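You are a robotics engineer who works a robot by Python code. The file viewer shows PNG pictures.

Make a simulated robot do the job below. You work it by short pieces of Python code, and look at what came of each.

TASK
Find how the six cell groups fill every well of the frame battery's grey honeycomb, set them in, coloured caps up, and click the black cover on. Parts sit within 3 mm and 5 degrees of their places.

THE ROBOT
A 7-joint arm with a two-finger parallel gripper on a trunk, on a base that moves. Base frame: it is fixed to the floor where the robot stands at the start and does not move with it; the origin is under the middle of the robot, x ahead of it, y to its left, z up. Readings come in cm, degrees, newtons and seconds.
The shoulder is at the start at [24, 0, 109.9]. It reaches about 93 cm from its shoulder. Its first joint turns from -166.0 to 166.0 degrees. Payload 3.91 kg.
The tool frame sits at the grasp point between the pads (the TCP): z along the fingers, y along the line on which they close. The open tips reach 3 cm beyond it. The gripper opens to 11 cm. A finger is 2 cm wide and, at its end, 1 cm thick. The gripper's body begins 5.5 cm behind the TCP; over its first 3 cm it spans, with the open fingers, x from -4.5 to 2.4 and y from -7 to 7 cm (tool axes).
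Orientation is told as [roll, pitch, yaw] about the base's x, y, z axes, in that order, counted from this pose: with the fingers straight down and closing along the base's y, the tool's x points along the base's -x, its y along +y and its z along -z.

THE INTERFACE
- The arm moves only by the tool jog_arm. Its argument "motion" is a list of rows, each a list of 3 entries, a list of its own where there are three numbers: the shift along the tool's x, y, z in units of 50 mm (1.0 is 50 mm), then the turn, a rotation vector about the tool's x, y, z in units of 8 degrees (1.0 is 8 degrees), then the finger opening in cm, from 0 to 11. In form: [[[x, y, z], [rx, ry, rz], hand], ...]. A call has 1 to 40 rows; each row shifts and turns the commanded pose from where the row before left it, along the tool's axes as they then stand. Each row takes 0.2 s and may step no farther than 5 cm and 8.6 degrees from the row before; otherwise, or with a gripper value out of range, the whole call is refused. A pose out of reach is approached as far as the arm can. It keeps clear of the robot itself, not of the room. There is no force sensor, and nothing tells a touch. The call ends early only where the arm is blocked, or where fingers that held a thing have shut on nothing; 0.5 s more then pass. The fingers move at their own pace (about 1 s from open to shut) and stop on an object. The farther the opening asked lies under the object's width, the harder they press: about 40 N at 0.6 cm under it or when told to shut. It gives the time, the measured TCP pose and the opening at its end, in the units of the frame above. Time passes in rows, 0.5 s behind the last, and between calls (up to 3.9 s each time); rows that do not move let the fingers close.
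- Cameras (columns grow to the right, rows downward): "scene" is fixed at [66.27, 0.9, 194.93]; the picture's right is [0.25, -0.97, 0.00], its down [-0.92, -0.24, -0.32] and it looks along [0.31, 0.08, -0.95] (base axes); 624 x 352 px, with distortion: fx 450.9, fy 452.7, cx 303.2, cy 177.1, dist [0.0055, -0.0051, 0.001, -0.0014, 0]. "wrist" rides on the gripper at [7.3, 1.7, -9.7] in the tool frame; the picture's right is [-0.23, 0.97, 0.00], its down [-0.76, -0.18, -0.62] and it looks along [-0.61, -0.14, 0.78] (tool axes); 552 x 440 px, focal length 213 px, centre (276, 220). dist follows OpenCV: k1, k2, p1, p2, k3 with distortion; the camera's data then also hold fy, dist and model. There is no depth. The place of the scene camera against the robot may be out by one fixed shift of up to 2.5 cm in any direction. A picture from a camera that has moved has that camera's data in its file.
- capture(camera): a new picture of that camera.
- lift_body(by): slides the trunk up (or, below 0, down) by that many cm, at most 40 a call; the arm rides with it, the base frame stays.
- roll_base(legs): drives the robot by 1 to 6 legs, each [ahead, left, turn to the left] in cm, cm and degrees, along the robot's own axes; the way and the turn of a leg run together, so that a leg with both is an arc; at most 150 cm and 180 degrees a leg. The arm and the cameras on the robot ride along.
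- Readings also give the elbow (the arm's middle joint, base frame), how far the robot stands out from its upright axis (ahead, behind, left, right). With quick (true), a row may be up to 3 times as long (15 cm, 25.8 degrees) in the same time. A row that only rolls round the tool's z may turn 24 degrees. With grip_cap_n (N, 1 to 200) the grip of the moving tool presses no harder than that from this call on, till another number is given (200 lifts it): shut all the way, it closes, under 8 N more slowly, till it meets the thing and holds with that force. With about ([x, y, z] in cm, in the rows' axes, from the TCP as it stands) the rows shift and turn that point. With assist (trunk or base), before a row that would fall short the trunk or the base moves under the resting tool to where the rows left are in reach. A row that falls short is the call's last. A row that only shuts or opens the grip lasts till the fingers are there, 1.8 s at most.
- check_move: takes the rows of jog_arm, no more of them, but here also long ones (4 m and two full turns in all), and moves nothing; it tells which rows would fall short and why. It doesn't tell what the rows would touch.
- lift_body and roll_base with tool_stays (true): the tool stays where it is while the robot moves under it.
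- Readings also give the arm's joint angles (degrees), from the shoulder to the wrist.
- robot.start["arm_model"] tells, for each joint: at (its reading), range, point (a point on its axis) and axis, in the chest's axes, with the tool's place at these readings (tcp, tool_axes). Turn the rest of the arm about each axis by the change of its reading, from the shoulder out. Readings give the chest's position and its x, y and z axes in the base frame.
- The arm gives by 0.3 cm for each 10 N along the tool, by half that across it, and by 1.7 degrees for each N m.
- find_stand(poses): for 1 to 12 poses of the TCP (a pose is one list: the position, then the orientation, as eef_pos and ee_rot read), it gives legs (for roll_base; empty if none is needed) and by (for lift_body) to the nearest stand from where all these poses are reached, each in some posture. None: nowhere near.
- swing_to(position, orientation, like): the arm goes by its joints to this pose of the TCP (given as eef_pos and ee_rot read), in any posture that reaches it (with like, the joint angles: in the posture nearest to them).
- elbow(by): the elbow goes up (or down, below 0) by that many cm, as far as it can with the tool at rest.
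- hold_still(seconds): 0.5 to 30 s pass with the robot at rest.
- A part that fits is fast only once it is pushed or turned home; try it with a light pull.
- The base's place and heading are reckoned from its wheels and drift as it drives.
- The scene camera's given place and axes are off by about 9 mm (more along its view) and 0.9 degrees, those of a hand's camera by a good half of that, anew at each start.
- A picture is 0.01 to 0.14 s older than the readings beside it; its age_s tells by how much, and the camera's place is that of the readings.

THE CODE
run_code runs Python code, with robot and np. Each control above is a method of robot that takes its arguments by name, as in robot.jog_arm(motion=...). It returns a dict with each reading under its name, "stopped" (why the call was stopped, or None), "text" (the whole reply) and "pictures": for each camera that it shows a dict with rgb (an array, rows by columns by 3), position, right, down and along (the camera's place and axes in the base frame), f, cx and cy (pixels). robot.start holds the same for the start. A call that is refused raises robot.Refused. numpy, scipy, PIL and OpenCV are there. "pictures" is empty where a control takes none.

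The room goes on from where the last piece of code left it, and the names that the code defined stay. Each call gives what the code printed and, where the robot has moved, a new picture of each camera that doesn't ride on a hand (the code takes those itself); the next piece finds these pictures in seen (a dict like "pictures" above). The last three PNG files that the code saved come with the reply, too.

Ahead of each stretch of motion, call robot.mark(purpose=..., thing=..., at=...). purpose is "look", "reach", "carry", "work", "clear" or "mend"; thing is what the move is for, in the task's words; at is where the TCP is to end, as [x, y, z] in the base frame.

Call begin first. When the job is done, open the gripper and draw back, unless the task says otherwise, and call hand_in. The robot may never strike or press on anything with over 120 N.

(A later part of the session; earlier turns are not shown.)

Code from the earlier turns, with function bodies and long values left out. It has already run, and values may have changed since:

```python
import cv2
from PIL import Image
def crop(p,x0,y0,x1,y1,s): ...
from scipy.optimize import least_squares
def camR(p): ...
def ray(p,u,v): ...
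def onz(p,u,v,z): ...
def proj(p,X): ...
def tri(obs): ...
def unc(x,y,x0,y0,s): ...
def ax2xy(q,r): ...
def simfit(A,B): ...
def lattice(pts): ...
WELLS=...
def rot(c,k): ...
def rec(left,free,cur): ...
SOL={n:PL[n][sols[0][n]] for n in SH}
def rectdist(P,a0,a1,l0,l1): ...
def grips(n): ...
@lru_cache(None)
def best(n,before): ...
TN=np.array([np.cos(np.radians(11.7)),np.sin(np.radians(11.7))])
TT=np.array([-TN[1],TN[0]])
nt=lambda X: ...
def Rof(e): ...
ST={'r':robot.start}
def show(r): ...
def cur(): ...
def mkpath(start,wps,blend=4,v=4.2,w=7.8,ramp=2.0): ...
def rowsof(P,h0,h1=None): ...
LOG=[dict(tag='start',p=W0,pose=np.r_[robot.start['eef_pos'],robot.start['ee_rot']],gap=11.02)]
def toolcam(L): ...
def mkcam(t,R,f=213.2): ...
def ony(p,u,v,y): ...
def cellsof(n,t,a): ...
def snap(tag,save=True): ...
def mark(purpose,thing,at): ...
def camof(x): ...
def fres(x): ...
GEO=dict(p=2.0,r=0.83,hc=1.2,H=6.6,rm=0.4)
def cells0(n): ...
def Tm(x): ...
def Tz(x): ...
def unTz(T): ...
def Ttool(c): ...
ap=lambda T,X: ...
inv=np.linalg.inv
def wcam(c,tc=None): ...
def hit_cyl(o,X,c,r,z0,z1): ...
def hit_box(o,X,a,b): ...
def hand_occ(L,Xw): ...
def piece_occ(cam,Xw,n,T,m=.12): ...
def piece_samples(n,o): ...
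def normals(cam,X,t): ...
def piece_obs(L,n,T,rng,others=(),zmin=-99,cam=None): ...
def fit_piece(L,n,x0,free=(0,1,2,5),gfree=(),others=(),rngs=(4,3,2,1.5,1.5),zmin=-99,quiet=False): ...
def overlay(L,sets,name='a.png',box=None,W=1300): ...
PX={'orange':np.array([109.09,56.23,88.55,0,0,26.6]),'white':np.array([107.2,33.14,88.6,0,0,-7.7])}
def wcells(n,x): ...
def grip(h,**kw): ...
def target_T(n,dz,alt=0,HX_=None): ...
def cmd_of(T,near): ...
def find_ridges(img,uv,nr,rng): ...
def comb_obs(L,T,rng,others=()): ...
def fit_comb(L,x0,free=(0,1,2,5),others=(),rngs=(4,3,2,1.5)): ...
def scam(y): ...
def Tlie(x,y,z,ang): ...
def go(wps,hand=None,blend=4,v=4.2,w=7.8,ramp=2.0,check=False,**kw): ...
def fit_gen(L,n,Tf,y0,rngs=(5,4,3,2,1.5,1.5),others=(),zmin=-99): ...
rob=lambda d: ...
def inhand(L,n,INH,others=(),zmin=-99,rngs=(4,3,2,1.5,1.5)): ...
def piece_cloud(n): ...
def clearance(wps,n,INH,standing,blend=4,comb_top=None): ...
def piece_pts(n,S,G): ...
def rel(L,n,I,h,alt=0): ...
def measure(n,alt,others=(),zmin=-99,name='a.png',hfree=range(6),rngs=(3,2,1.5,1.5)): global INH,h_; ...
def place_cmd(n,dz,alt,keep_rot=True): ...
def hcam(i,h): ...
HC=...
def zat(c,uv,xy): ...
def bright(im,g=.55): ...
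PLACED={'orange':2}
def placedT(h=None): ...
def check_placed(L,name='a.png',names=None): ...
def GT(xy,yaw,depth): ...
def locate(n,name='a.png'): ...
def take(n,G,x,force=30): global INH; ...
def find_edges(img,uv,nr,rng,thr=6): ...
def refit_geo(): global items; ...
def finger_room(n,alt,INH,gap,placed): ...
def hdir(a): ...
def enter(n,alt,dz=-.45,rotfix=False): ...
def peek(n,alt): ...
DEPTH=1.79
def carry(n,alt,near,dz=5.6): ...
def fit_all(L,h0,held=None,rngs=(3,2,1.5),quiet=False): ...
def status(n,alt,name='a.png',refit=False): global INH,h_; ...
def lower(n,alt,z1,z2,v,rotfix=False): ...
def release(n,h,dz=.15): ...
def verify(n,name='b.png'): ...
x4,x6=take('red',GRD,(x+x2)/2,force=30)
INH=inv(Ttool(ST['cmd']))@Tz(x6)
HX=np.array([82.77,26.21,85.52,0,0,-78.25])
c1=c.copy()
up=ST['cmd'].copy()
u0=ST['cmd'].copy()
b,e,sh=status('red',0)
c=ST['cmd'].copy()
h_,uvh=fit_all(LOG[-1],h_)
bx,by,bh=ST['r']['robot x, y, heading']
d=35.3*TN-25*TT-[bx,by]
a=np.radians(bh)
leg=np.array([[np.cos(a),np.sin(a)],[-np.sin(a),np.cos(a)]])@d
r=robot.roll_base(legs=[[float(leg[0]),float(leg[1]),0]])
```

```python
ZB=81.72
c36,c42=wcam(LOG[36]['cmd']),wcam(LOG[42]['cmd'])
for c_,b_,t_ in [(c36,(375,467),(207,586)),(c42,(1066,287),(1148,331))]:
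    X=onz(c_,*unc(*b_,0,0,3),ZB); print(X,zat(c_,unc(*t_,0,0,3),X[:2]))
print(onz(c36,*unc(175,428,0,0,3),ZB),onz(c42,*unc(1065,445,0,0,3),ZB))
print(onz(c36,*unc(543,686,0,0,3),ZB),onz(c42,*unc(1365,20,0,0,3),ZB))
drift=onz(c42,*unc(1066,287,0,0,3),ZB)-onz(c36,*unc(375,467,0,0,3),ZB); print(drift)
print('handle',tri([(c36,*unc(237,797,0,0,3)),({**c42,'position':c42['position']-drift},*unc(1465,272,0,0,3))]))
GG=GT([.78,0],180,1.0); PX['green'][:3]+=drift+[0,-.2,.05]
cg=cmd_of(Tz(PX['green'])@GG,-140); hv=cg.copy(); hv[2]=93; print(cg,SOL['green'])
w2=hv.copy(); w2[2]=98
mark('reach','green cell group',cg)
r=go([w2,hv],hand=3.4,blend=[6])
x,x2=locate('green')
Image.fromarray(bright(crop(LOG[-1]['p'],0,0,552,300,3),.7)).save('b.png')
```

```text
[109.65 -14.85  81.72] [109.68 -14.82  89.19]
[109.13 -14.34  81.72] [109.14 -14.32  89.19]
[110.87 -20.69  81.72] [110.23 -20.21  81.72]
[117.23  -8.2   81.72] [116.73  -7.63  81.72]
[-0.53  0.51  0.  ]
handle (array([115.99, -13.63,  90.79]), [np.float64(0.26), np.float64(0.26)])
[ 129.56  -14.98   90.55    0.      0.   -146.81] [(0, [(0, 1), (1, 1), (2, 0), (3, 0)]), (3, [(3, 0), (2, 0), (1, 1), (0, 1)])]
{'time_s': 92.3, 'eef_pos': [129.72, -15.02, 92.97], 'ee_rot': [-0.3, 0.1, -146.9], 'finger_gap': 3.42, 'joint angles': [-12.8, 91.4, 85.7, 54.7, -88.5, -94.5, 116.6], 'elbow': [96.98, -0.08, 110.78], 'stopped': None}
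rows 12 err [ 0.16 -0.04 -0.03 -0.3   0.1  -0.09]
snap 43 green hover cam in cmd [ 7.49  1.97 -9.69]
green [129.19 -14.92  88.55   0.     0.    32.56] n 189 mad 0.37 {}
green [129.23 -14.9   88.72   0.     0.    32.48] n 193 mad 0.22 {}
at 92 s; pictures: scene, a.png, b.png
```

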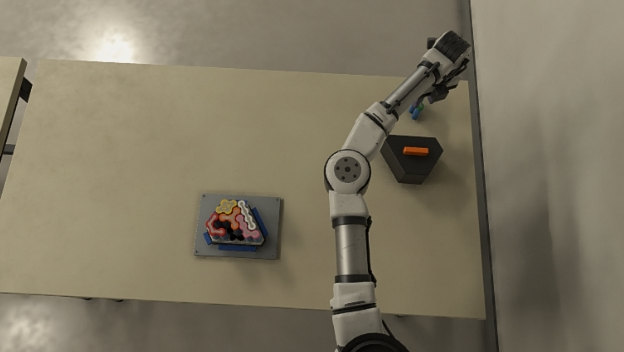

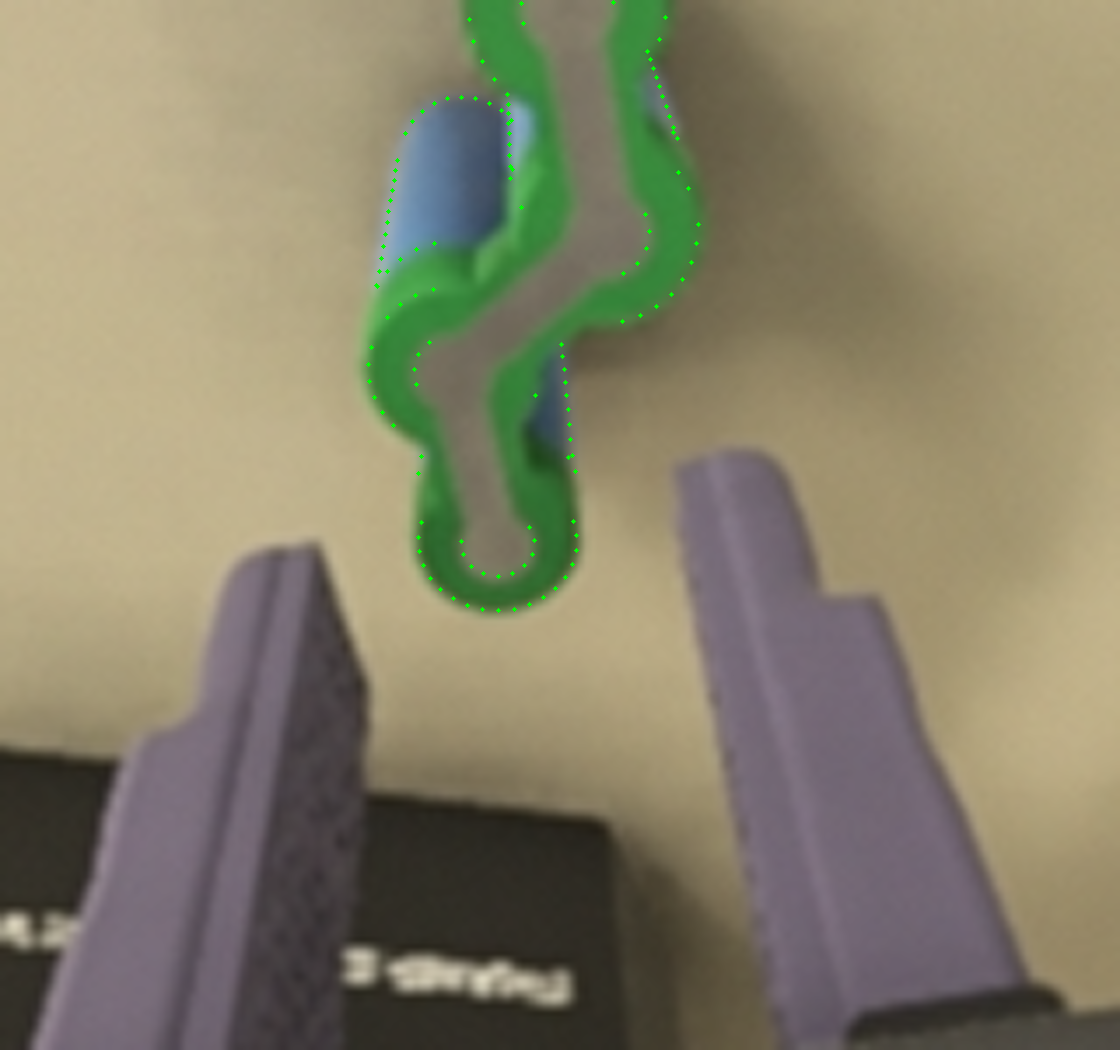

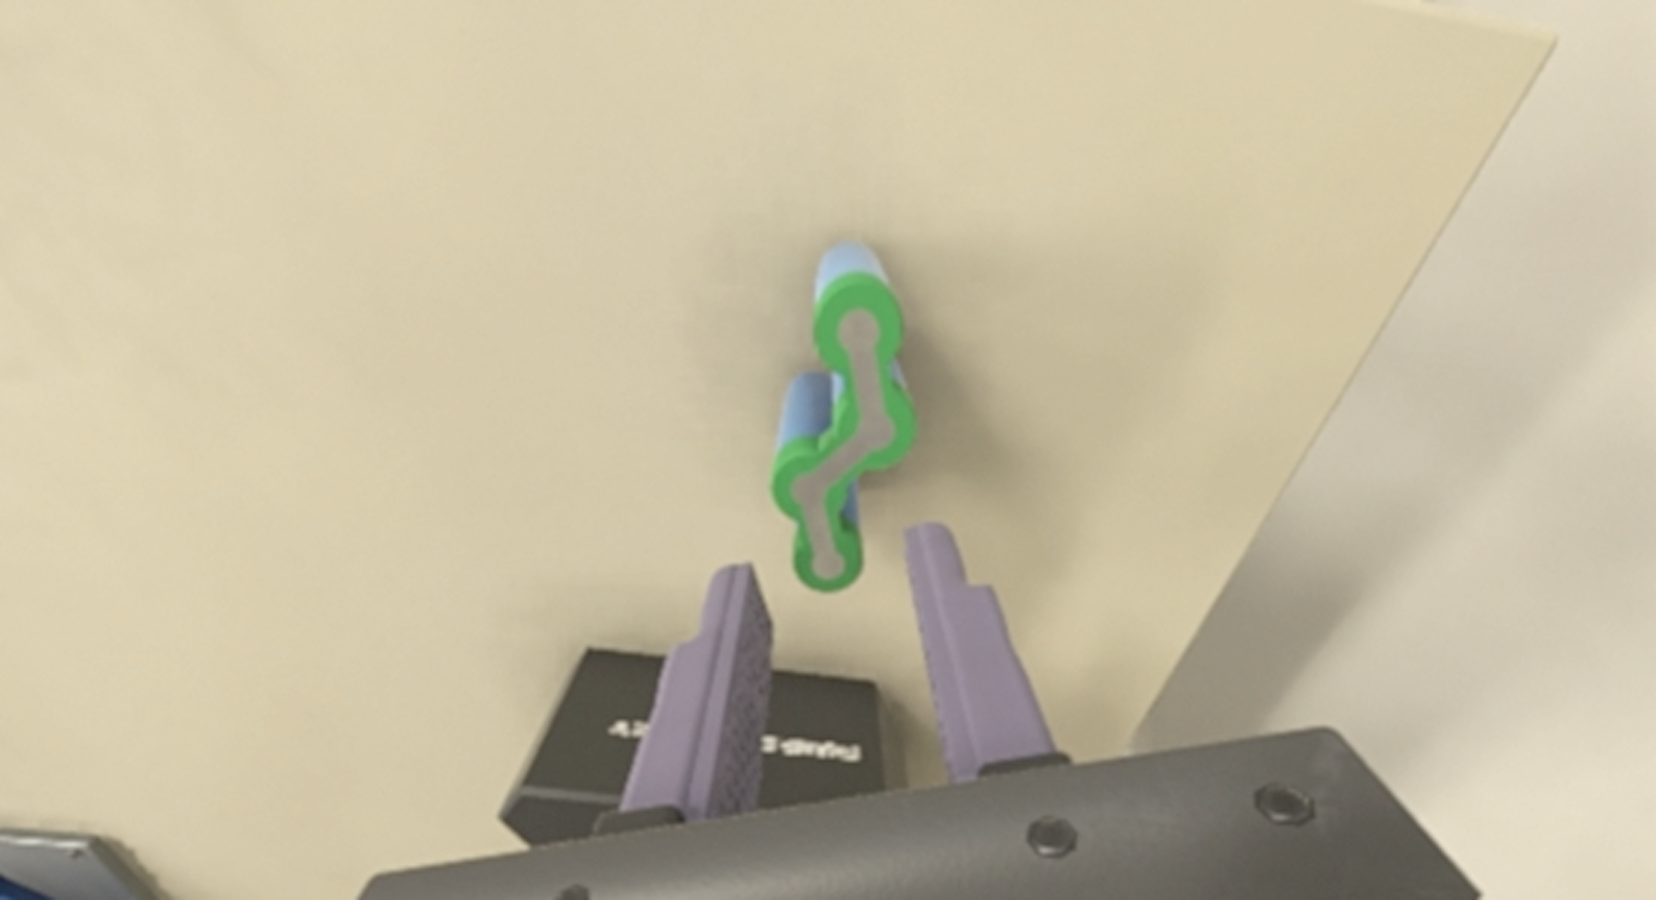

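```python
GG=GT([.83,0],180,1.0)
x4,x6=take('green',GG,x2,force=35)
```

```text
{'time_s': 93.3, 'eef_pos': [130.06, -14.53, 90.54], 'ee_rot': [-0.2, 0.1, -147.3], 'finger_gap': 3.42, 'joint angles': [-12.9, 89.4, 86.1, 53.9, -87.1, -93.0, 118.0], 'elbow': [97.07, 0.12, 109.49], 'stopped': None}
rows 3 err [ 0.13 -0.07 -0.18 -0.2   0.1   0.22]
{'time_s': 94.5, 'eef_pos': [130.05, -14.54, 90.54], 'ee_rot': [-0.2, 0.1, -147.3], 'finger_gap': 1.8, 'joint angles': [-12.9, 89.4, 86.1, 54.0, -87.1, -92.9, 118.0], 'elbow': [97.07, 0.12, 109.49], 'stopped': None}
snap 44 green gripped cam in cmd [ 7.37  1.65 -9.7 ]
green [129.18 -14.89  88.72   0.     0.    31.96] n 163 mad 0.2 {}
green [129.19 -14.89  88.76   0.01  -0.03  31.96] n 162 mad 0.19 {}
grip point in piece [ 0.87 -0.03  2.  ]
at 95 s; pictures: scene, a.png
```

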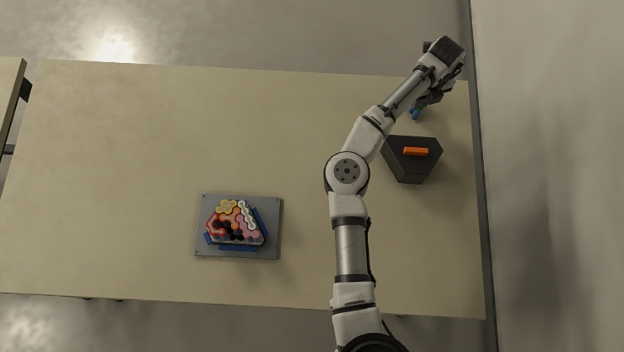

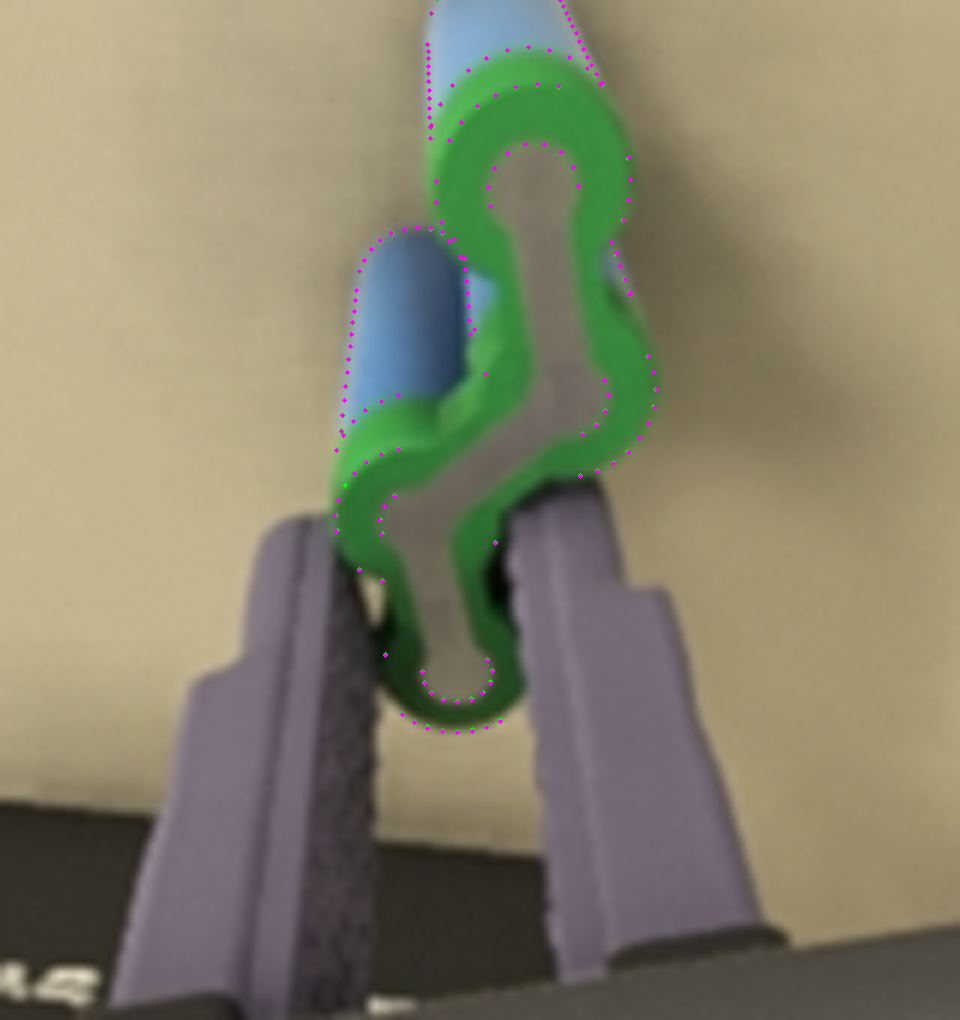

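```python
INH=inv(Ttool(ST['cmd']))@Tz(x6); HX=np.array([82.79-.45,26.29+.55,85.62,0,0,-78.35])
carry('green',1,-78,dz=5.8)
h_=HX.copy(); b,e,sh=status('green',1,refit=True)
```

```text
[ 83.42  21.75 100.24  -0.    -0.03 -77.84]
{'time_s': 99.9, 'eef_pos': [83.48, 21.74, 100.29], 'ee_rot': [0.0, -0.3, -78.0], 'finger_gap': 1.8, 'joint angles': [-108.2, 96.3, 75.6, 122.1, -103.3, -98.7, 73.9], 'elbow': [47.76, 20.98, 114.6], 'stopped': None}
rows 25 err [ 0.06 -0.01  0.05  0.   -0.27 -0.16]
snap 45 green status cam in cmd [ 7.36  1.81 -9.63]
green [ 0.    0.    0.    0.08  0.01 -0.1 ] 167 0.2
all [ 82.27  27.15  85.88  -0.02   0.11 -78.32] walls 0 sd [0.03 0.03 0.05 0.15 0.18 0.29]
    orange [-0.01 -0.    0.01  0.01 -0.   -0.45]
    white [ 0.02  0.02 -0.01 -0.01  0.01 -0.  ]
    pink [-0.   -0.02 -0.01  0.01 -0.    0.25]
    yellow [-0.   -0.02 -0.    0.   -0.    0.02]
    red [-0.02  0.03  0.02 -0.01 -0.04  0.06]
bottom off [0.316, -0.013, 5.543] tilt,yaw [ 0.04 -0.   -0.13] z [5.54 5.54 5.54 5.54]
at 100 s; pictures: scene, a.png
```

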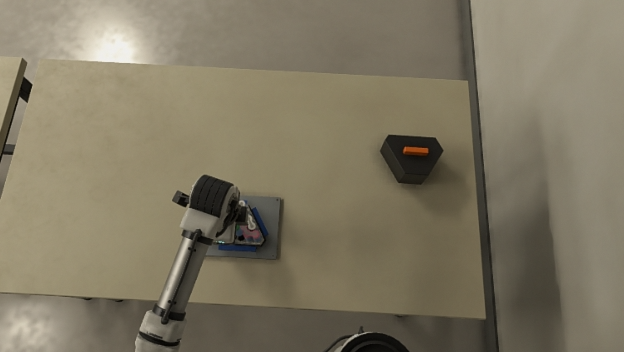

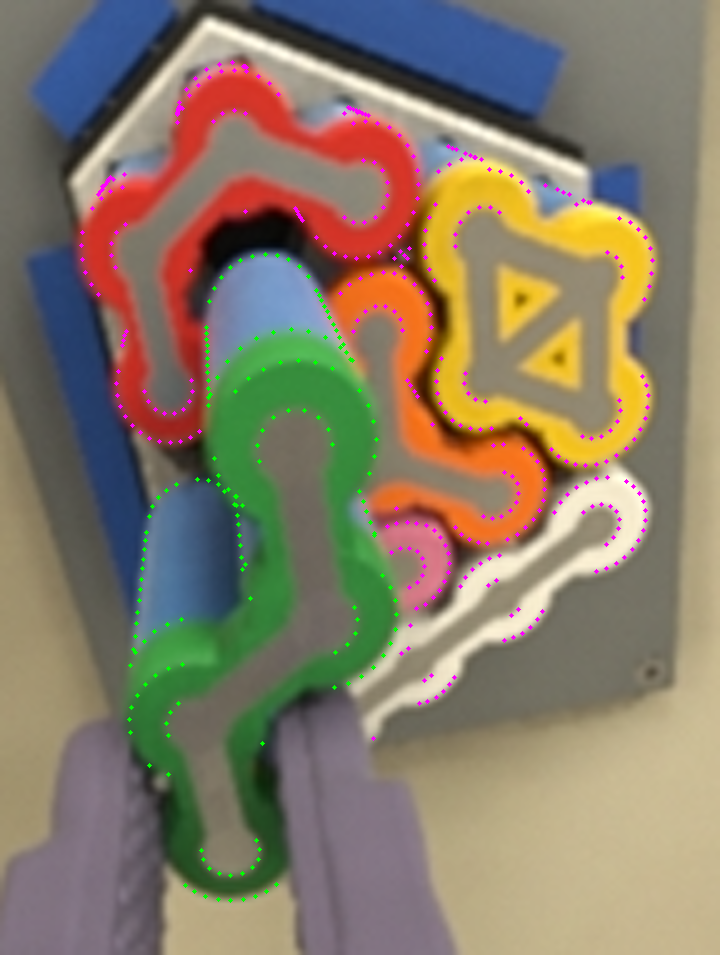

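```python
HX=np.r_[h_[:3],0,0,h_[5]]
lower('green',1,5.3,4.55,.4)
b,e,sh=status('green',1)
if abs(b[2]-4.55)<.15 and np.abs(sh[:3]).max()<.1 and np.abs(sh[3:]).max()<.8 and np.hypot(*b[:2])<.16:
    lower('green',1,3.5,.4,1.3)
    b,e,sh=status('green',1,'b.png')
```

```text
{'time_s': 101.0, 'eef_pos': [83.46, 22.17, 99.23], 'ee_rot': [0.0, -0.3, -77.9], 'finger_gap': 1.8, 'joint angles': [-108.4, 95.4, 76.8, 122.1, -101.9, -98.2, 74.4], 'elbow': [47.98, 20.91, 113.93], 'stopped': None}
rows 4 err [ 0.1   0.11 -0.02  0.   -0.27 -0.06]
snap 46 green status cam in cmd [ 7.43  1.82 -9.56]
green [ 0.    0.    0.   -0.05 -0.01 -0.01] 162 0.2
all [ 82.25  27.06  85.78  -0.03   0.08 -78.2 ] walls 0 sd [0.03 0.03 0.05 0.16 0.18 0.28]
    orange [-0.   -0.    0.01  0.   -0.   -0.27]
    white [ 0.01  0.02 -0.01 -0.02  0.01 -0.08]
    pink [-0.01 -0.02 -0.01  0.01 -0.01  0.34]
    yellow [ 0.   -0.01 -0.    0.01  0.    0.08]
    red [-0.02  0.02  0.02  0.   -0.02 -0.05]
bottom off [-0.075, 0.033, 4.654] tilt,yaw [ 0.01  0.01 -0.25] z [4.65 4.65 4.65 4.65]
{'time_s': 102.4, 'eef_pos': [83.43, 21.98, 94.85], 'ee_rot': [0.0, -0.3, -78.0], 'finger_gap': 1.8, 'joint angles': [-108.9, 92.6, 82.1, 124.0, -96.9, -95.1, 74.1], 'elbow': [47.33, 20.91, 111.93], 'stopped': None}
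rows 5 err [ 0.09 -0.   -0.14  0.   -0.27 -0.16]
snap 47 green status cam in cmd [ 7.32  1.79 -9.57]
green [ 0.01 -0.    0.02 -0.23 -0.49  0.07] 122 0.24
all [ 82.27  27.1   85.71   0.14   0.1  -78.23] walls 0 sd [0.03 0.03 0.04 0.14 0.17 0.25]
    orange [ 0.01  0.01  0.01 -0.01  0.01 -0.15]
    white [ 0.02  0.01 -0.01 -0.01  0.01 -0.05]
    pink [-0.01 -0.02 -0.02  0.01  0.    0.03]
    yellow [-0.   -0.01 -0.    0.02 -0.    0.02]
    red [-0.01  0.02  0.03  0.   -0.03 -0.06]
bottom off [0.03, -0.03, 0.478] tilt,yaw [-0.   -0.16 -0.22] z [0.49 0.48 0.48 0.47]
at 102 s; pictures: scene, a.png, b.png
```

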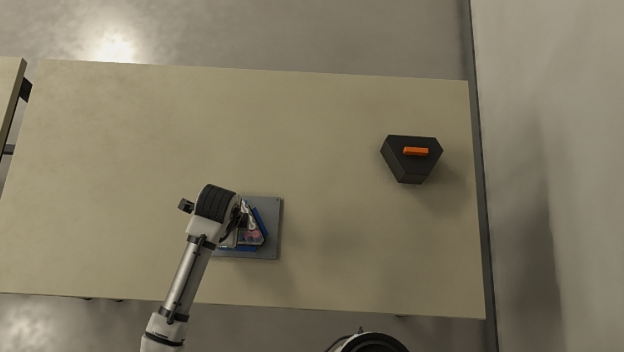

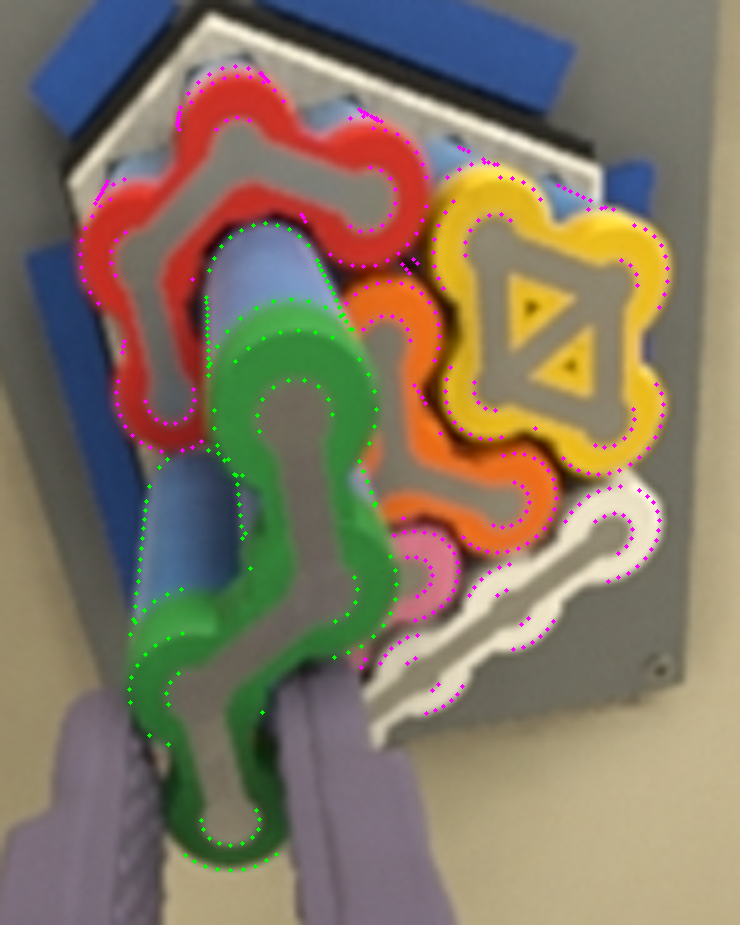

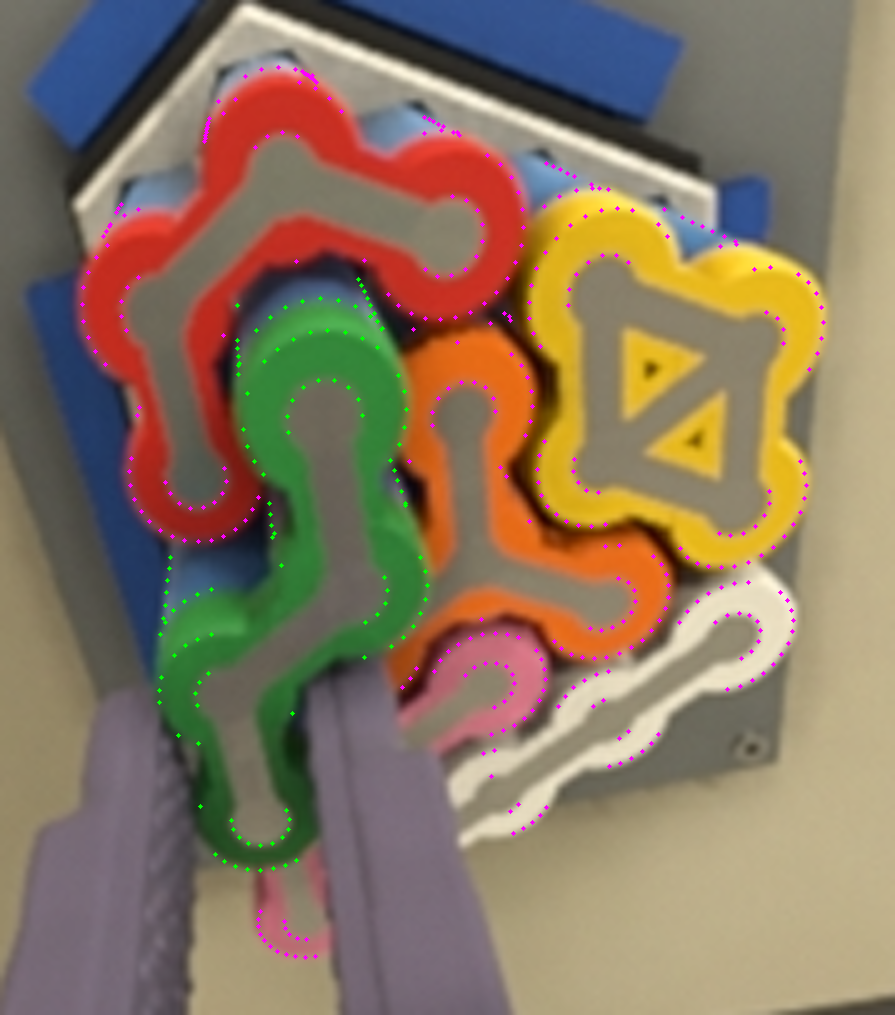

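```python
gd=3-inv(INH)[2,3]; zs=-DEPTH+gd+.12; print(zs)
lower('green',1,.2,zs,.45); b,e,sh=status('green',1)
if abs(b[2]-zs)<.17 and np.abs(sh[:3]).max()<.1 and np.abs(sh[3:]).max()<1:
    release('green',2.7,.1); PLACED['green']=1; y=verify('green')
```

```text
-0.6285812884547798
{'time_s': 103.5, 'eef_pos': [83.56, 21.95, 93.89], 'ee_rot': [0.0, -0.3, -77.9], 'finger_gap': 1.8, 'joint angles': [-108.8, 91.8, 83.3, 124.1, -95.4, -94.5, 74.0], 'elbow': [47.49, 20.83, 111.07], 'stopped': None}
rows 4 err [ 0.2  -0.07  0.    0.   -0.27 -0.06]
snap 48 green status cam in cmd [ 7.27  1.98 -9.69]
green [ 0.03 -0.01  0.03 -0.   -0.95  0.17] 101 0.17
all [ 82.25  27.1   85.59   0.13   0.08 -78.25] walls 0 sd [0.03 0.03 0.03 0.13 0.16 0.25]
    orange [ 0.01  0.01  0.01 -0.01  0.01 -0.21]
    white [ 0.02  0.01 -0.01 -0.    0.02  0.01]
    pink [-0.   -0.02 -0.02  0.01 -0.    0.08]
    yellow [-0.01 -0.   -0.    0.02 -0.   -0.07]
    red [-0.01  0.02  0.02 -0.   -0.02 -0.07]
bottom off [-0.001, 0.021, -0.513] tilt,yaw [-0.03 -0.15 -0.19] z [-0.51 -0.51 -0.51 -0.52]
{'time_s': 104.3, 'eef_pos': [83.55, 21.95, 93.9], 'ee_rot': [0.1, -0.3, -77.9], 'finger_gap': 2.73, 'joint angles': [-108.8, 91.8, 83.3, 124.1, -95.4, -94.5, 74.0], 'elbow': [47.49, 20.83, 111.07], 'stopped': None}
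snap 49 green released cam in cmd [ 7.26  1.96 -9.6 ]
all [ 82.27  27.1   85.73   0.06   0.05 -78.27] walls 0 sd [0.03 0.03 0.03 0.13 0.15 0.24]
    orange [-0.02  0.01  0.01 -0.01 -0.01 -0.14]
    white [ 0.02  0.01 -0.01 -0.01  0.01 -0.05]
    pink [ 0.01 -0.03 -0.01  0.02  0.01  0.01]
    yellow [-0.01 -0.   -0.    0.02 -0.    0.01]
    red [-0.02  0.03  0.01  0.   -0.02  0.11]
green [ 0.1  -0.02  0.17  0.07] 95 0.33
at 104 s; pictures: scene, a.png, b.png
```

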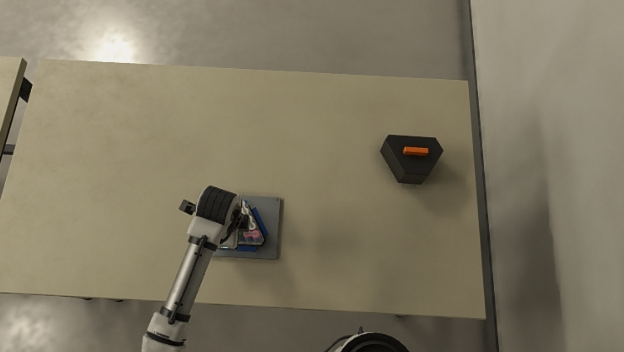

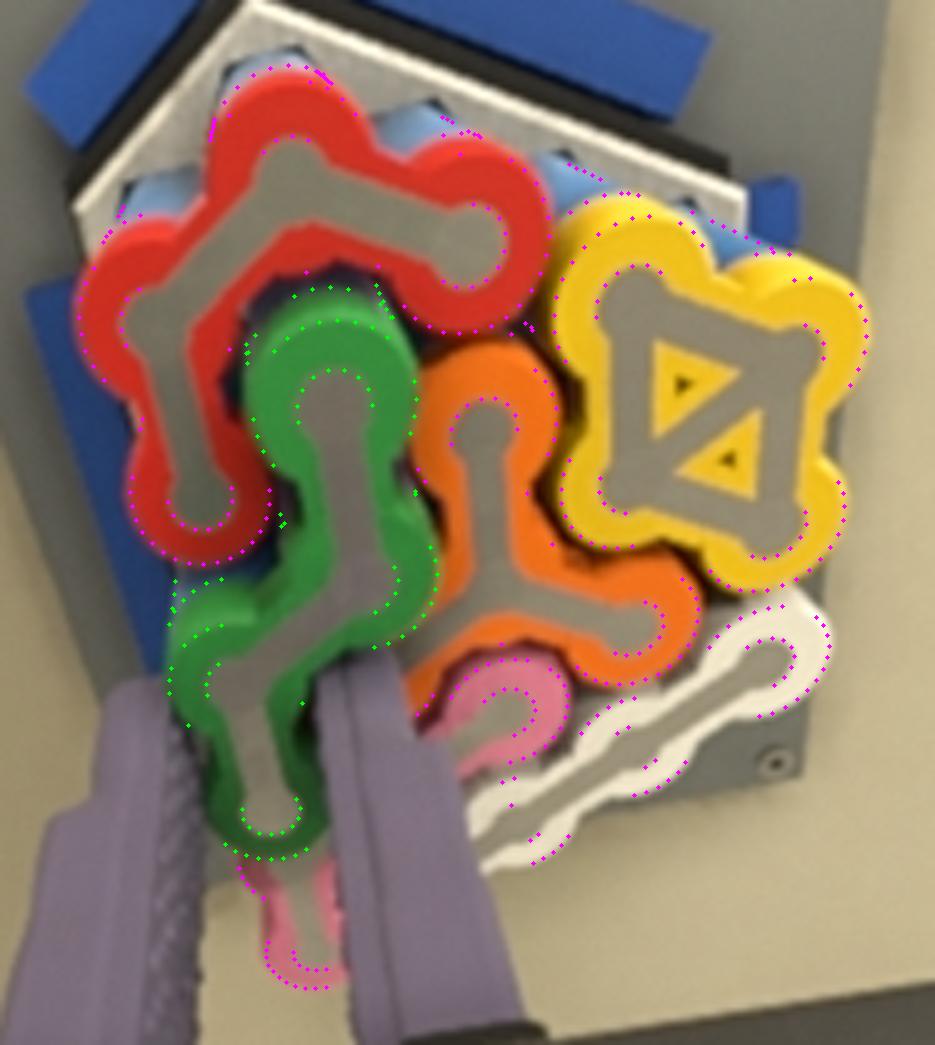

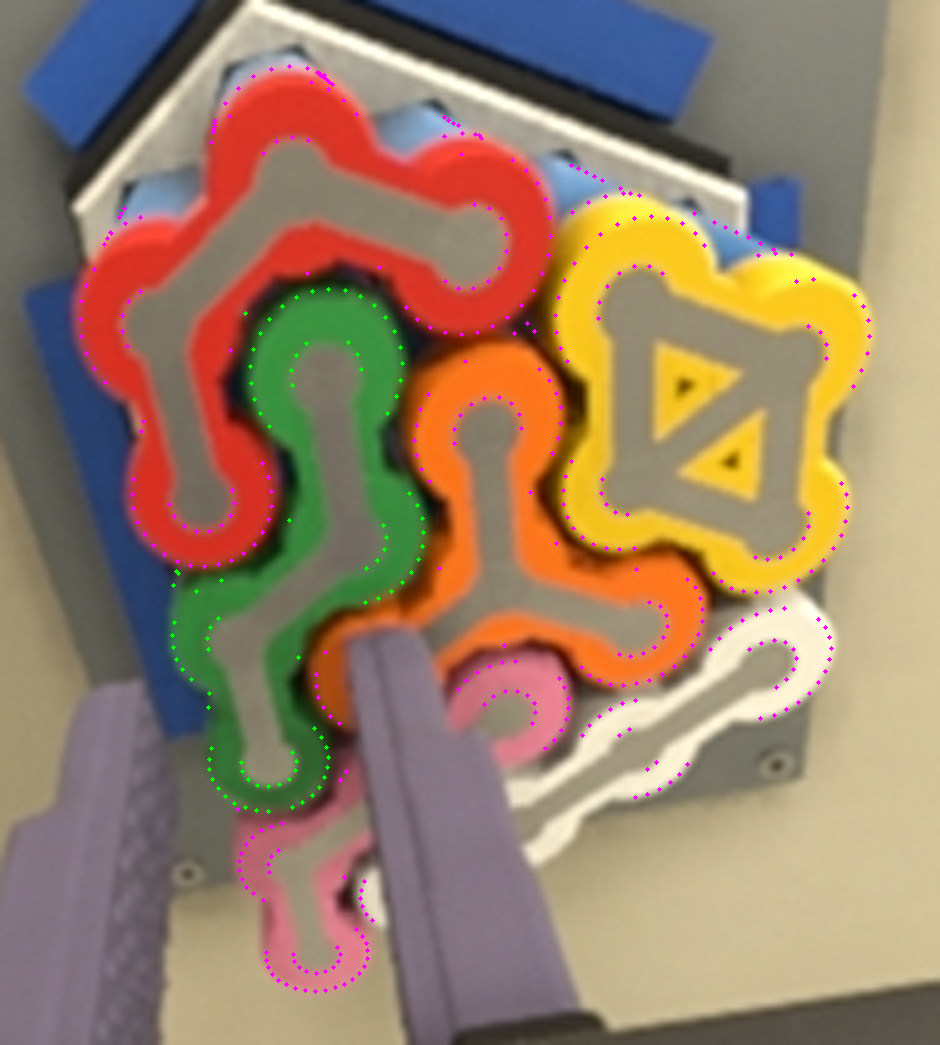

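```python
def top_fit(L,n,T,others,free=(0,1,2,5)):
    y=np.zeros(6); cam=wcam(L['cmd']); free=list(free)
    for rng in (1.5,1.2,1.2):
        S,e,nr=piece_obs(L,n,T@Tz(y),rng); k=(S[:,2]==0)|(S[:,2]==4); S,e,nr=S[k],e[k],nr[k]
        def f(z):
            yy=y.copy(); yy[free]=z[:-2]; X=piece_pts(n,S,{**GEO,'r':z[-2],'rm':z[-1]})[0]; return ((proj(cam,ap(T@Tz(yy),X))-e)*nr).sum(1)
        o=least_squares(f,np.r_[y[free],GEO['r'],GEO['rm']],loss='soft_l1',f_scale=.3); y[free]=o.x[:-2]
    print(n,y,o.x[-2:],len(S),np.median(abs(o.fun)).round(2)); return proj(cam,ap(T,piece_pts(n,S,GEO)[0]))
L=LOG[-1]; h=np.array([82.27,27.1,85.73,.06,.05,-78.27]); U=[]
for n,T in placedT(h): U.append(top_fit(L,n,T,()))
top_fit(L,'green',dict(placedT(h))['green'],(),range(6))
overlay(L,[U[0][:1],np.vstack(U)])
```

```text
orange [-0.02  0.03 -0.01  0.    0.   -0.02] [0.88 0.39] 56 0.16
white [ 0.03  0.06  0.05  0.    0.   -0.09] [0.86 0.39] 50 0.12
pink [ 0.03 -0.02 -0.03  0.    0.    0.09] [0.88 0.39] 68 0.18
yellow [ 0.01 -0.02 -0.05  0.    0.   -0.1 ] [0.86 0.4 ] 74 0.11
red [-0.    0.    0.05  0.    0.    0.1 ] [0.88 0.39] 80 0.18
green [-0.   -0.    0.01  0.    0.    0.02] [0.87 0.39] 81 0.18
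green [ 0.06 -0.01  0.11  0.69 -1.69  0.15] [0.86 0.39] 84 0.19
at 104 s; pictures: a.png
```

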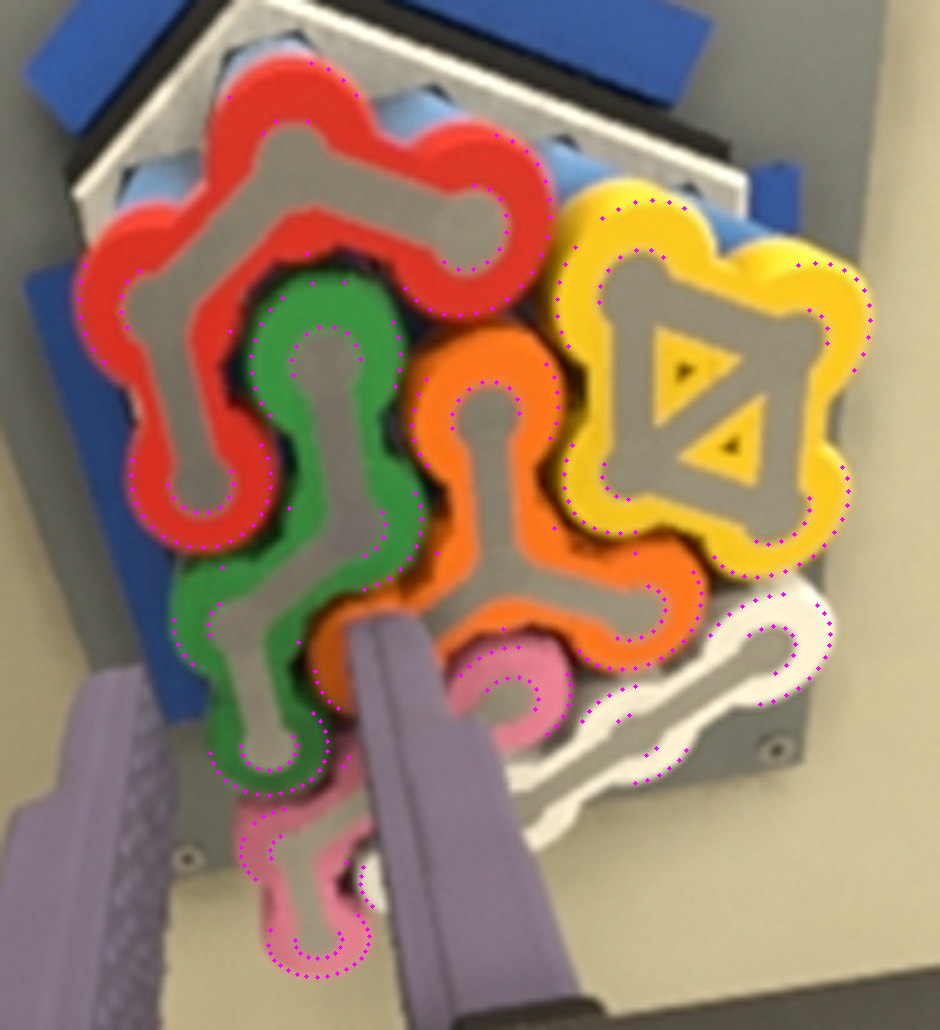

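```python
HXB=np.array([82.26,27.1,85.73,0,0,-78.25]); HX=HXB.copy()
NA=np.radians([270,330,30,90,150,210]); NN=np.c_[np.cos(NA),np.sin(NA)]
WXY=np.array([2.02*ax2xy(*k) for k in WELLS]); SUP=(WXY@NN.T).max(0)
def poly(m):
    d=SUP+m; return np.array([np.linalg.solve(NN[[i-1,i]],d[[i-1,i]]) for i in range(6)])
CV=dict(m=1.67,H=7.55,ch=.15)
def cover_samples(o):
    S=[]; fr=NN@o[:2]-(SUP+CV['m'])
    for i in range(6):
        V=poly(CV['m']); n_=max(4,int(np.linalg.norm(V[(i+1)%6]-V[i])/.4))
        for t in np.linspace(.08,.92,n_):
            if fr[i]>0: S.append((i,t,0))
            elif fr[i]+(o[2]-CV['H'])>0: S.append((i,t,1))
            else: S.append((i,t,2))
        if (fr[i]>0)!=(fr[i-1]>0) and max(fr[i],fr[i-1])>1.5:
            for t in np.linspace(.08,.9,12): S.append((i,t,3))
    return np.array(S)
def cover_pts(S,C):
    i=S[:,0].astype(int); t=S[:,1:2]; k=S[:,2]; V=poly(C['m']); V2=poly(C['m']-C['ch'])
    A=np.where((k==2)[:,None],V2[i],V[i]); B=np.where((k==2)[:,None],V2[(i+1)%6],V[(i+1)%6])
    XY=np.where((k==3)[:,None],A,A+t*(B-A)); z=np.select([k==1,k==2,k==3],[C['H']-C['ch'],C['H'],C['H']*t[:,0]],0)
    return np.c_[XY,z],np.where((k==3)[:,None],[0,0,1.],np.c_[(B-A)/np.linalg.norm(B-A,axis=1)[:,None],0*z])
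def cover_obs(L,T,rng):
    cam=wcam(L['cmd']); S=cover_samples(ap(inv(T),cam['position'])[0]); X,t=cover_pts(S,CV); Xw=ap(T,X); v=~hand_occ(L,Xw)
    uv,nr=normals(cam,Xw[v],t[v]@T[:3,:3].T); e,ok=find_edges(L['p']['rgb'],uv,nr,rng,12); return S[v][ok],e[ok],nr[ok]
CC=np.r_[poly(1.67).mean(0),7.5]
def about(y): return Tz(np.r_[CC,0,0,0])@Tz(y)@Tz(np.r_[-CC,0,0,0])
def fit_cover(L,T,free=(0,1,2,5),gfree=(),rngs=(8,6,4,2,1.5)):
    y=np.zeros(6); cam=wcam(L['cmd']); free=list(free)
    for rng in rngs:
        S,e,nr=cover_obs(L,T@about(y),rng)
        def f(z):
            yy=y.copy(); yy[free]=z[:len(free)]; return ((proj(cam,ap(T@about(yy),cover_pts(S,{**CV,**dict(zip(gfree,z[len(free):]))})[0]))-e)*nr).sum(1)
        o=least_squares(f,np.r_[y[free],[CV[k] for k in gfree]],loss='soft_l1',f_scale=.3); y[free]=o.x[:len(free)]; CV.update(dict(zip(gfree,map(float,o.x[len(free):]))))
    T=T@about(y); print('cover',unTz(T),'delta',y,len(S),np.median(abs(o.fun)).round(2),{k:round(CV[k],3) for k in gfree}); return T,proj(cam,ap(T,cover_pts(S,CV)[0]))
V=poly(1.67); print(V,WXY.mean(0))
s_,a,t,e=simfit(V[[2,3,4]],np.array([[116.73,-7.63],[109.13,-14.34],[110.23,-20.21]])); print(s_,a,t,e)
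TCV,uv=fit_cover(LOG[42],Tz([*t,81.75,0,0,a])); TCV,uv=fit_cover(LOG[42],TCV,gfree=('m','H','ch'),rngs=(2,1.5))
overlay(LOG[42],[uv],'a.png')
T36,_=fit_cover(LOG[36],Tz(unTz(TCV)-np.r_[drift,0,0,0]))
def ccam(i,T):
    c=wcam(LOG[i]['cmd']); Ti=inv(T); return mkcam(ap(Ti,c['position'])[0],Ti[:3,:3]@camR(c))
Image.fromarray(np.hstack([crop(LOG[42]['p'],425,75,500,180,8),crop(LOG[36]['p'],0,195,110,300,8)])).save('b.png')
def rect(cam,img,cx,cy,z,half=1.2,N=120):
    g=np.linspace(-half,half,N); Xg,Yg=np.meshgrid(g+cx,-g+cy); uv=proj(cam,np.c_[Xg.ravel(),Yg.ravel(),np.full(N*N,z)]).astype(np.float32).reshape(N,N,2)
    return cv2.remap(img,uv[...,0],uv[...,1],cv2.INTER_CUBIC)
for i,h in {25:[82.76,26.25,85.66,.02,.04,-78.46],20:[82.94,26.35,85.58,-.2,-.1,-78.35],32:[82.73,26.15,85.53,.04,.01,-78.17],45:[82.27,27.15,85.88,-.02,.11,-78.32],49:[82.27,27.1,85.73,.06,.05,-78.27]}.items(): HC[i]=hcam(i,h)
SCR=np.array([[-4.97,-3.72,-2.85],[14.07,-3.72,-2.85],[14.07,10.72,-2.85],[-4.97,10.72,-2.85]])
Image.fromarray(np.vstack([np.hstack([rect(HC[i],LOG[i]['p']['rgb'],*s,N=160) for i in HC]) for s in SCR])).save('c.png'); print(list(HC))
```

```text
[[-0.96 -1.67]
 [11.06 -1.67]
 [12.03  0.  ]
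 [ 7.02  8.67]
 [ 1.06  8.67]
 [-2.94  1.75]] [4.29 2.92]
1.0114579843608136 101.08128150365802 [119.07 -19.59] [0.02 0.05 0.03]
cover [118.71 -19.42  82.2    0.     0.   101.07] delta [ 0.23  0.32  0.45  0.    0.   -0.01] 109 0.09 {}
cover [118.93 -19.51  81.82   0.     0.   101.08] delta [-0.13 -0.2  -0.38  0.    0.    0.  ] 112 0.09 {'m': 1.759, 'H': 7.926, 'ch': 0.453}
cover [119.68 -20.11  81.48   0.     0.   101.18] delta [-0.14 -0.2  -0.34  0.    0.    0.1 ] 95 0.15 {}
[6, 7, 12, 25, 20, 32, 45, 49]
at 104 s; pictures: a.png, b.png, c.png
```

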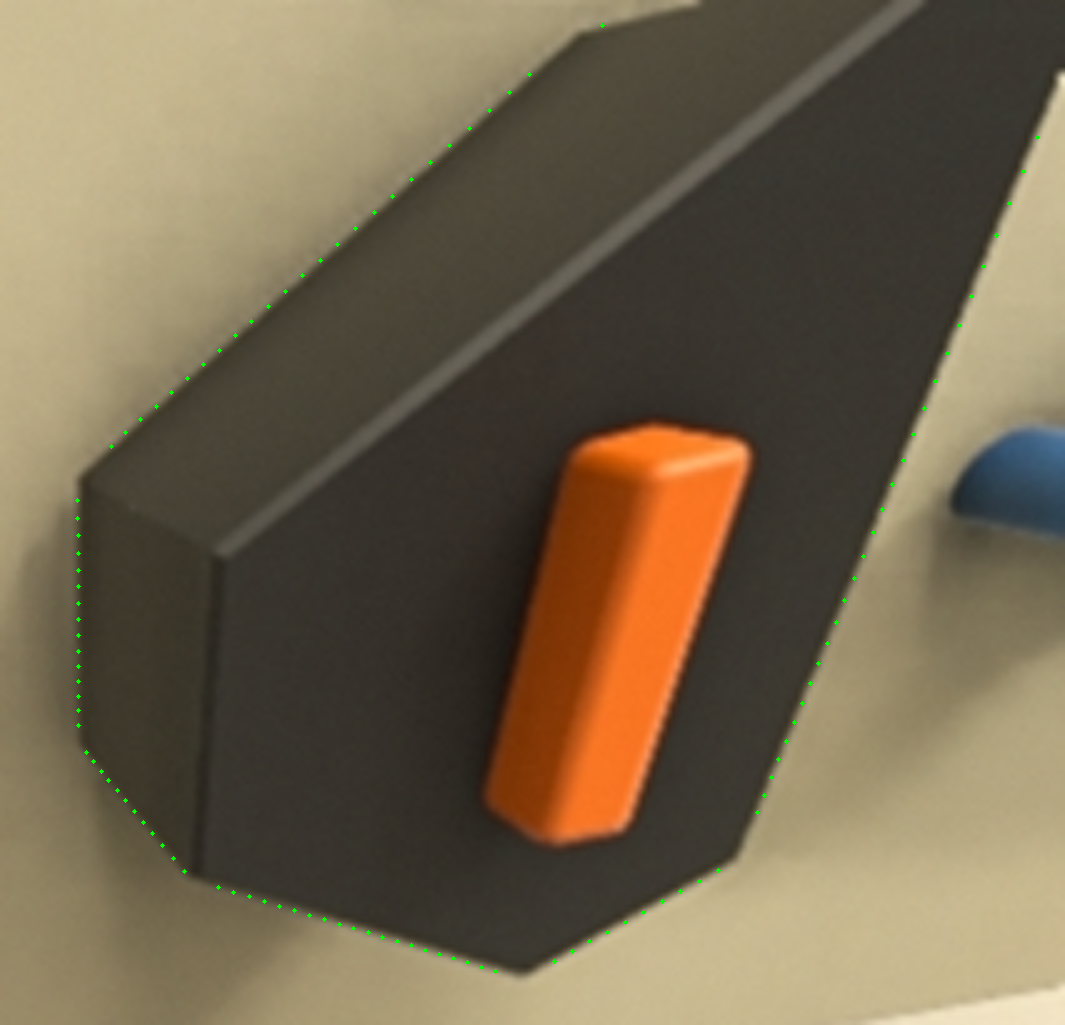

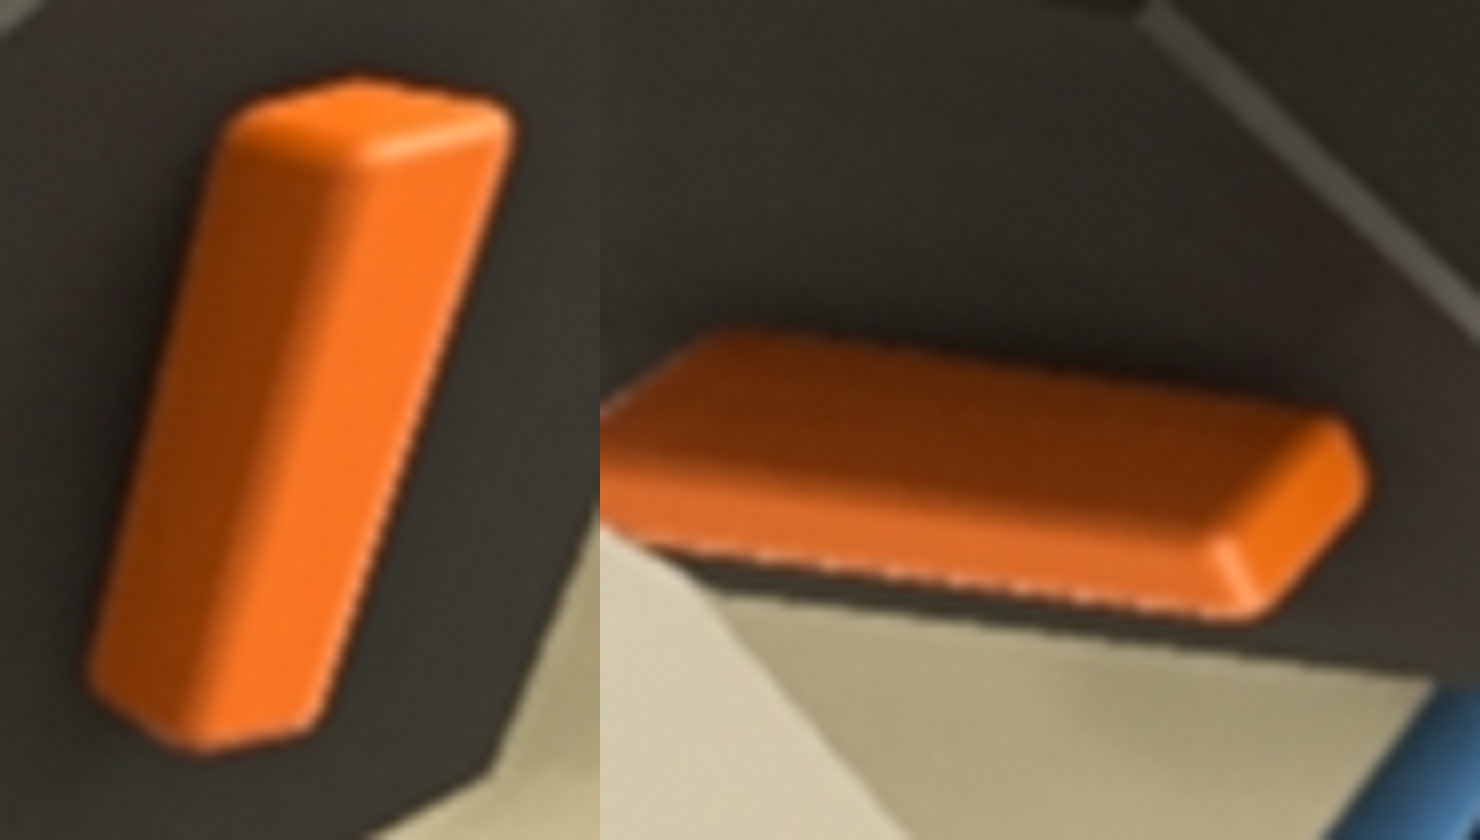

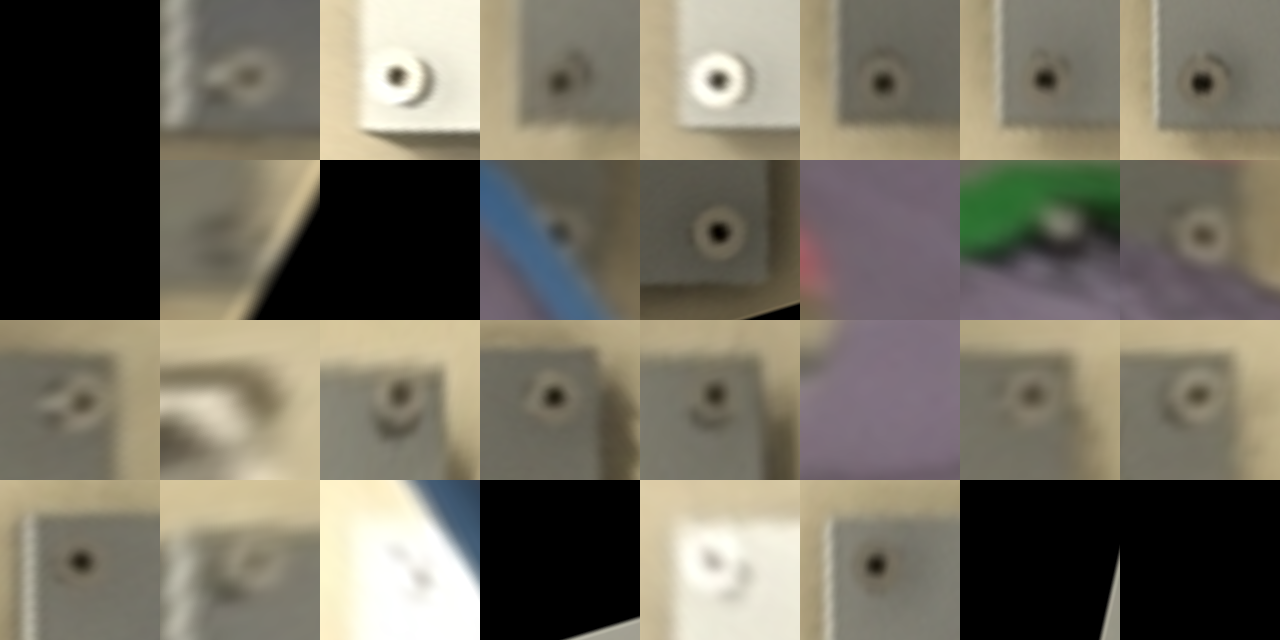

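```python
SCR=np.array([[-4.96,-3.70,-2.85],[14.05,-3.69,-2.85],[14.05,10.72,-2.85],[-4.96,10.70,-2.85]])
CV.update(ch=.2,H=7.67); TCV,uv=fit_cover(LOG[42],TCV,gfree=('m','H'),rngs=(2,1.5))
cc=ccam(42,TCV)
A=onz(cc,*unc(228,115,425,75,8),CV['H']); B=onz(cc,*unc(85,690,425,75,8),CV['H']); C=onz(cc,*unc(358,72,425,75,8),CV['H']); print(A,B,C,zat(cc,unc(357,160,425,75,8),A[:2]))
HM=np.array([(A[0]+B[0])/2,(A[1]+C[1])/2]); print(HM)
def GC(HM,gapz=.25): return Ttool(np.array([HM[0],HM[1],CV['H']+gapz+3,0,0,180.]))
cg=cmd_of(TCV@GC(HM),-78); hv=cg.copy(); hv[2]+=3.3; print(cg,hv)
up=ST['cmd'].copy(); up[2]=98; w2=hv.copy(); w2[2]=98.5
mark('reach','black cover',cg)
r=go([up,w2,hv],hand=3.4,blend=[3.5,6])
snap('cover hover',False); L=LOG[-1]
TCV,uv=fit_cover(L,TCV); fit_cover(L,TCV,range(6),rngs=(2,1.5))
overlay(L,[uv],'a.png',box=[130,0,430,280])
```

```text
cover [118.8  -19.46  82.03   0.     0.   101.09] delta [0.07 0.12 0.21 0.   0.   0.01] 111 0.09 {'m': 1.705, 'H': 7.647}
[7.34 3.53 7.65] [1.45 3.54 7.65] [7.44 2.42 7.65] [7.23 3.57 9.48]
[4.39 2.98]
[115.04 -15.72  92.92   0.     0.   -78.91] [115.04 -15.72  96.22   0.     0.   -78.91]
{'time_s': 107.8, 'eef_pos': [115.03, -15.86, 96.07], 'ee_rot': [-0.3, -0.1, -78.9], 'finger_gap': 3.42, 'joint angles': [-32.8, 100.9, 89.6, 96.8, -101.2, -89.2, 26.7], 'elbow': [90.58, 10.65, 116.59], 'stopped': None}
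rows 15 err [-0.01 -0.14 -0.15 -0.3  -0.1   0.01]
snap 50 cover hover cam in cmd [ 7.11  1.72 -9.51]
cover [119.2  -19.71  81.51   0.     0.   101.04] delta [-0.32 -0.34 -0.52  0.    0.   -0.04] 66 0.07 {}
cover [119.24 -19.68  81.56   0.14  -0.44 101.06] delta [ 0.02  0.01  0.03 -0.46 -0.05  0.02] 65 0.08 {}
at 108 s; pictures: scene, a.png
```

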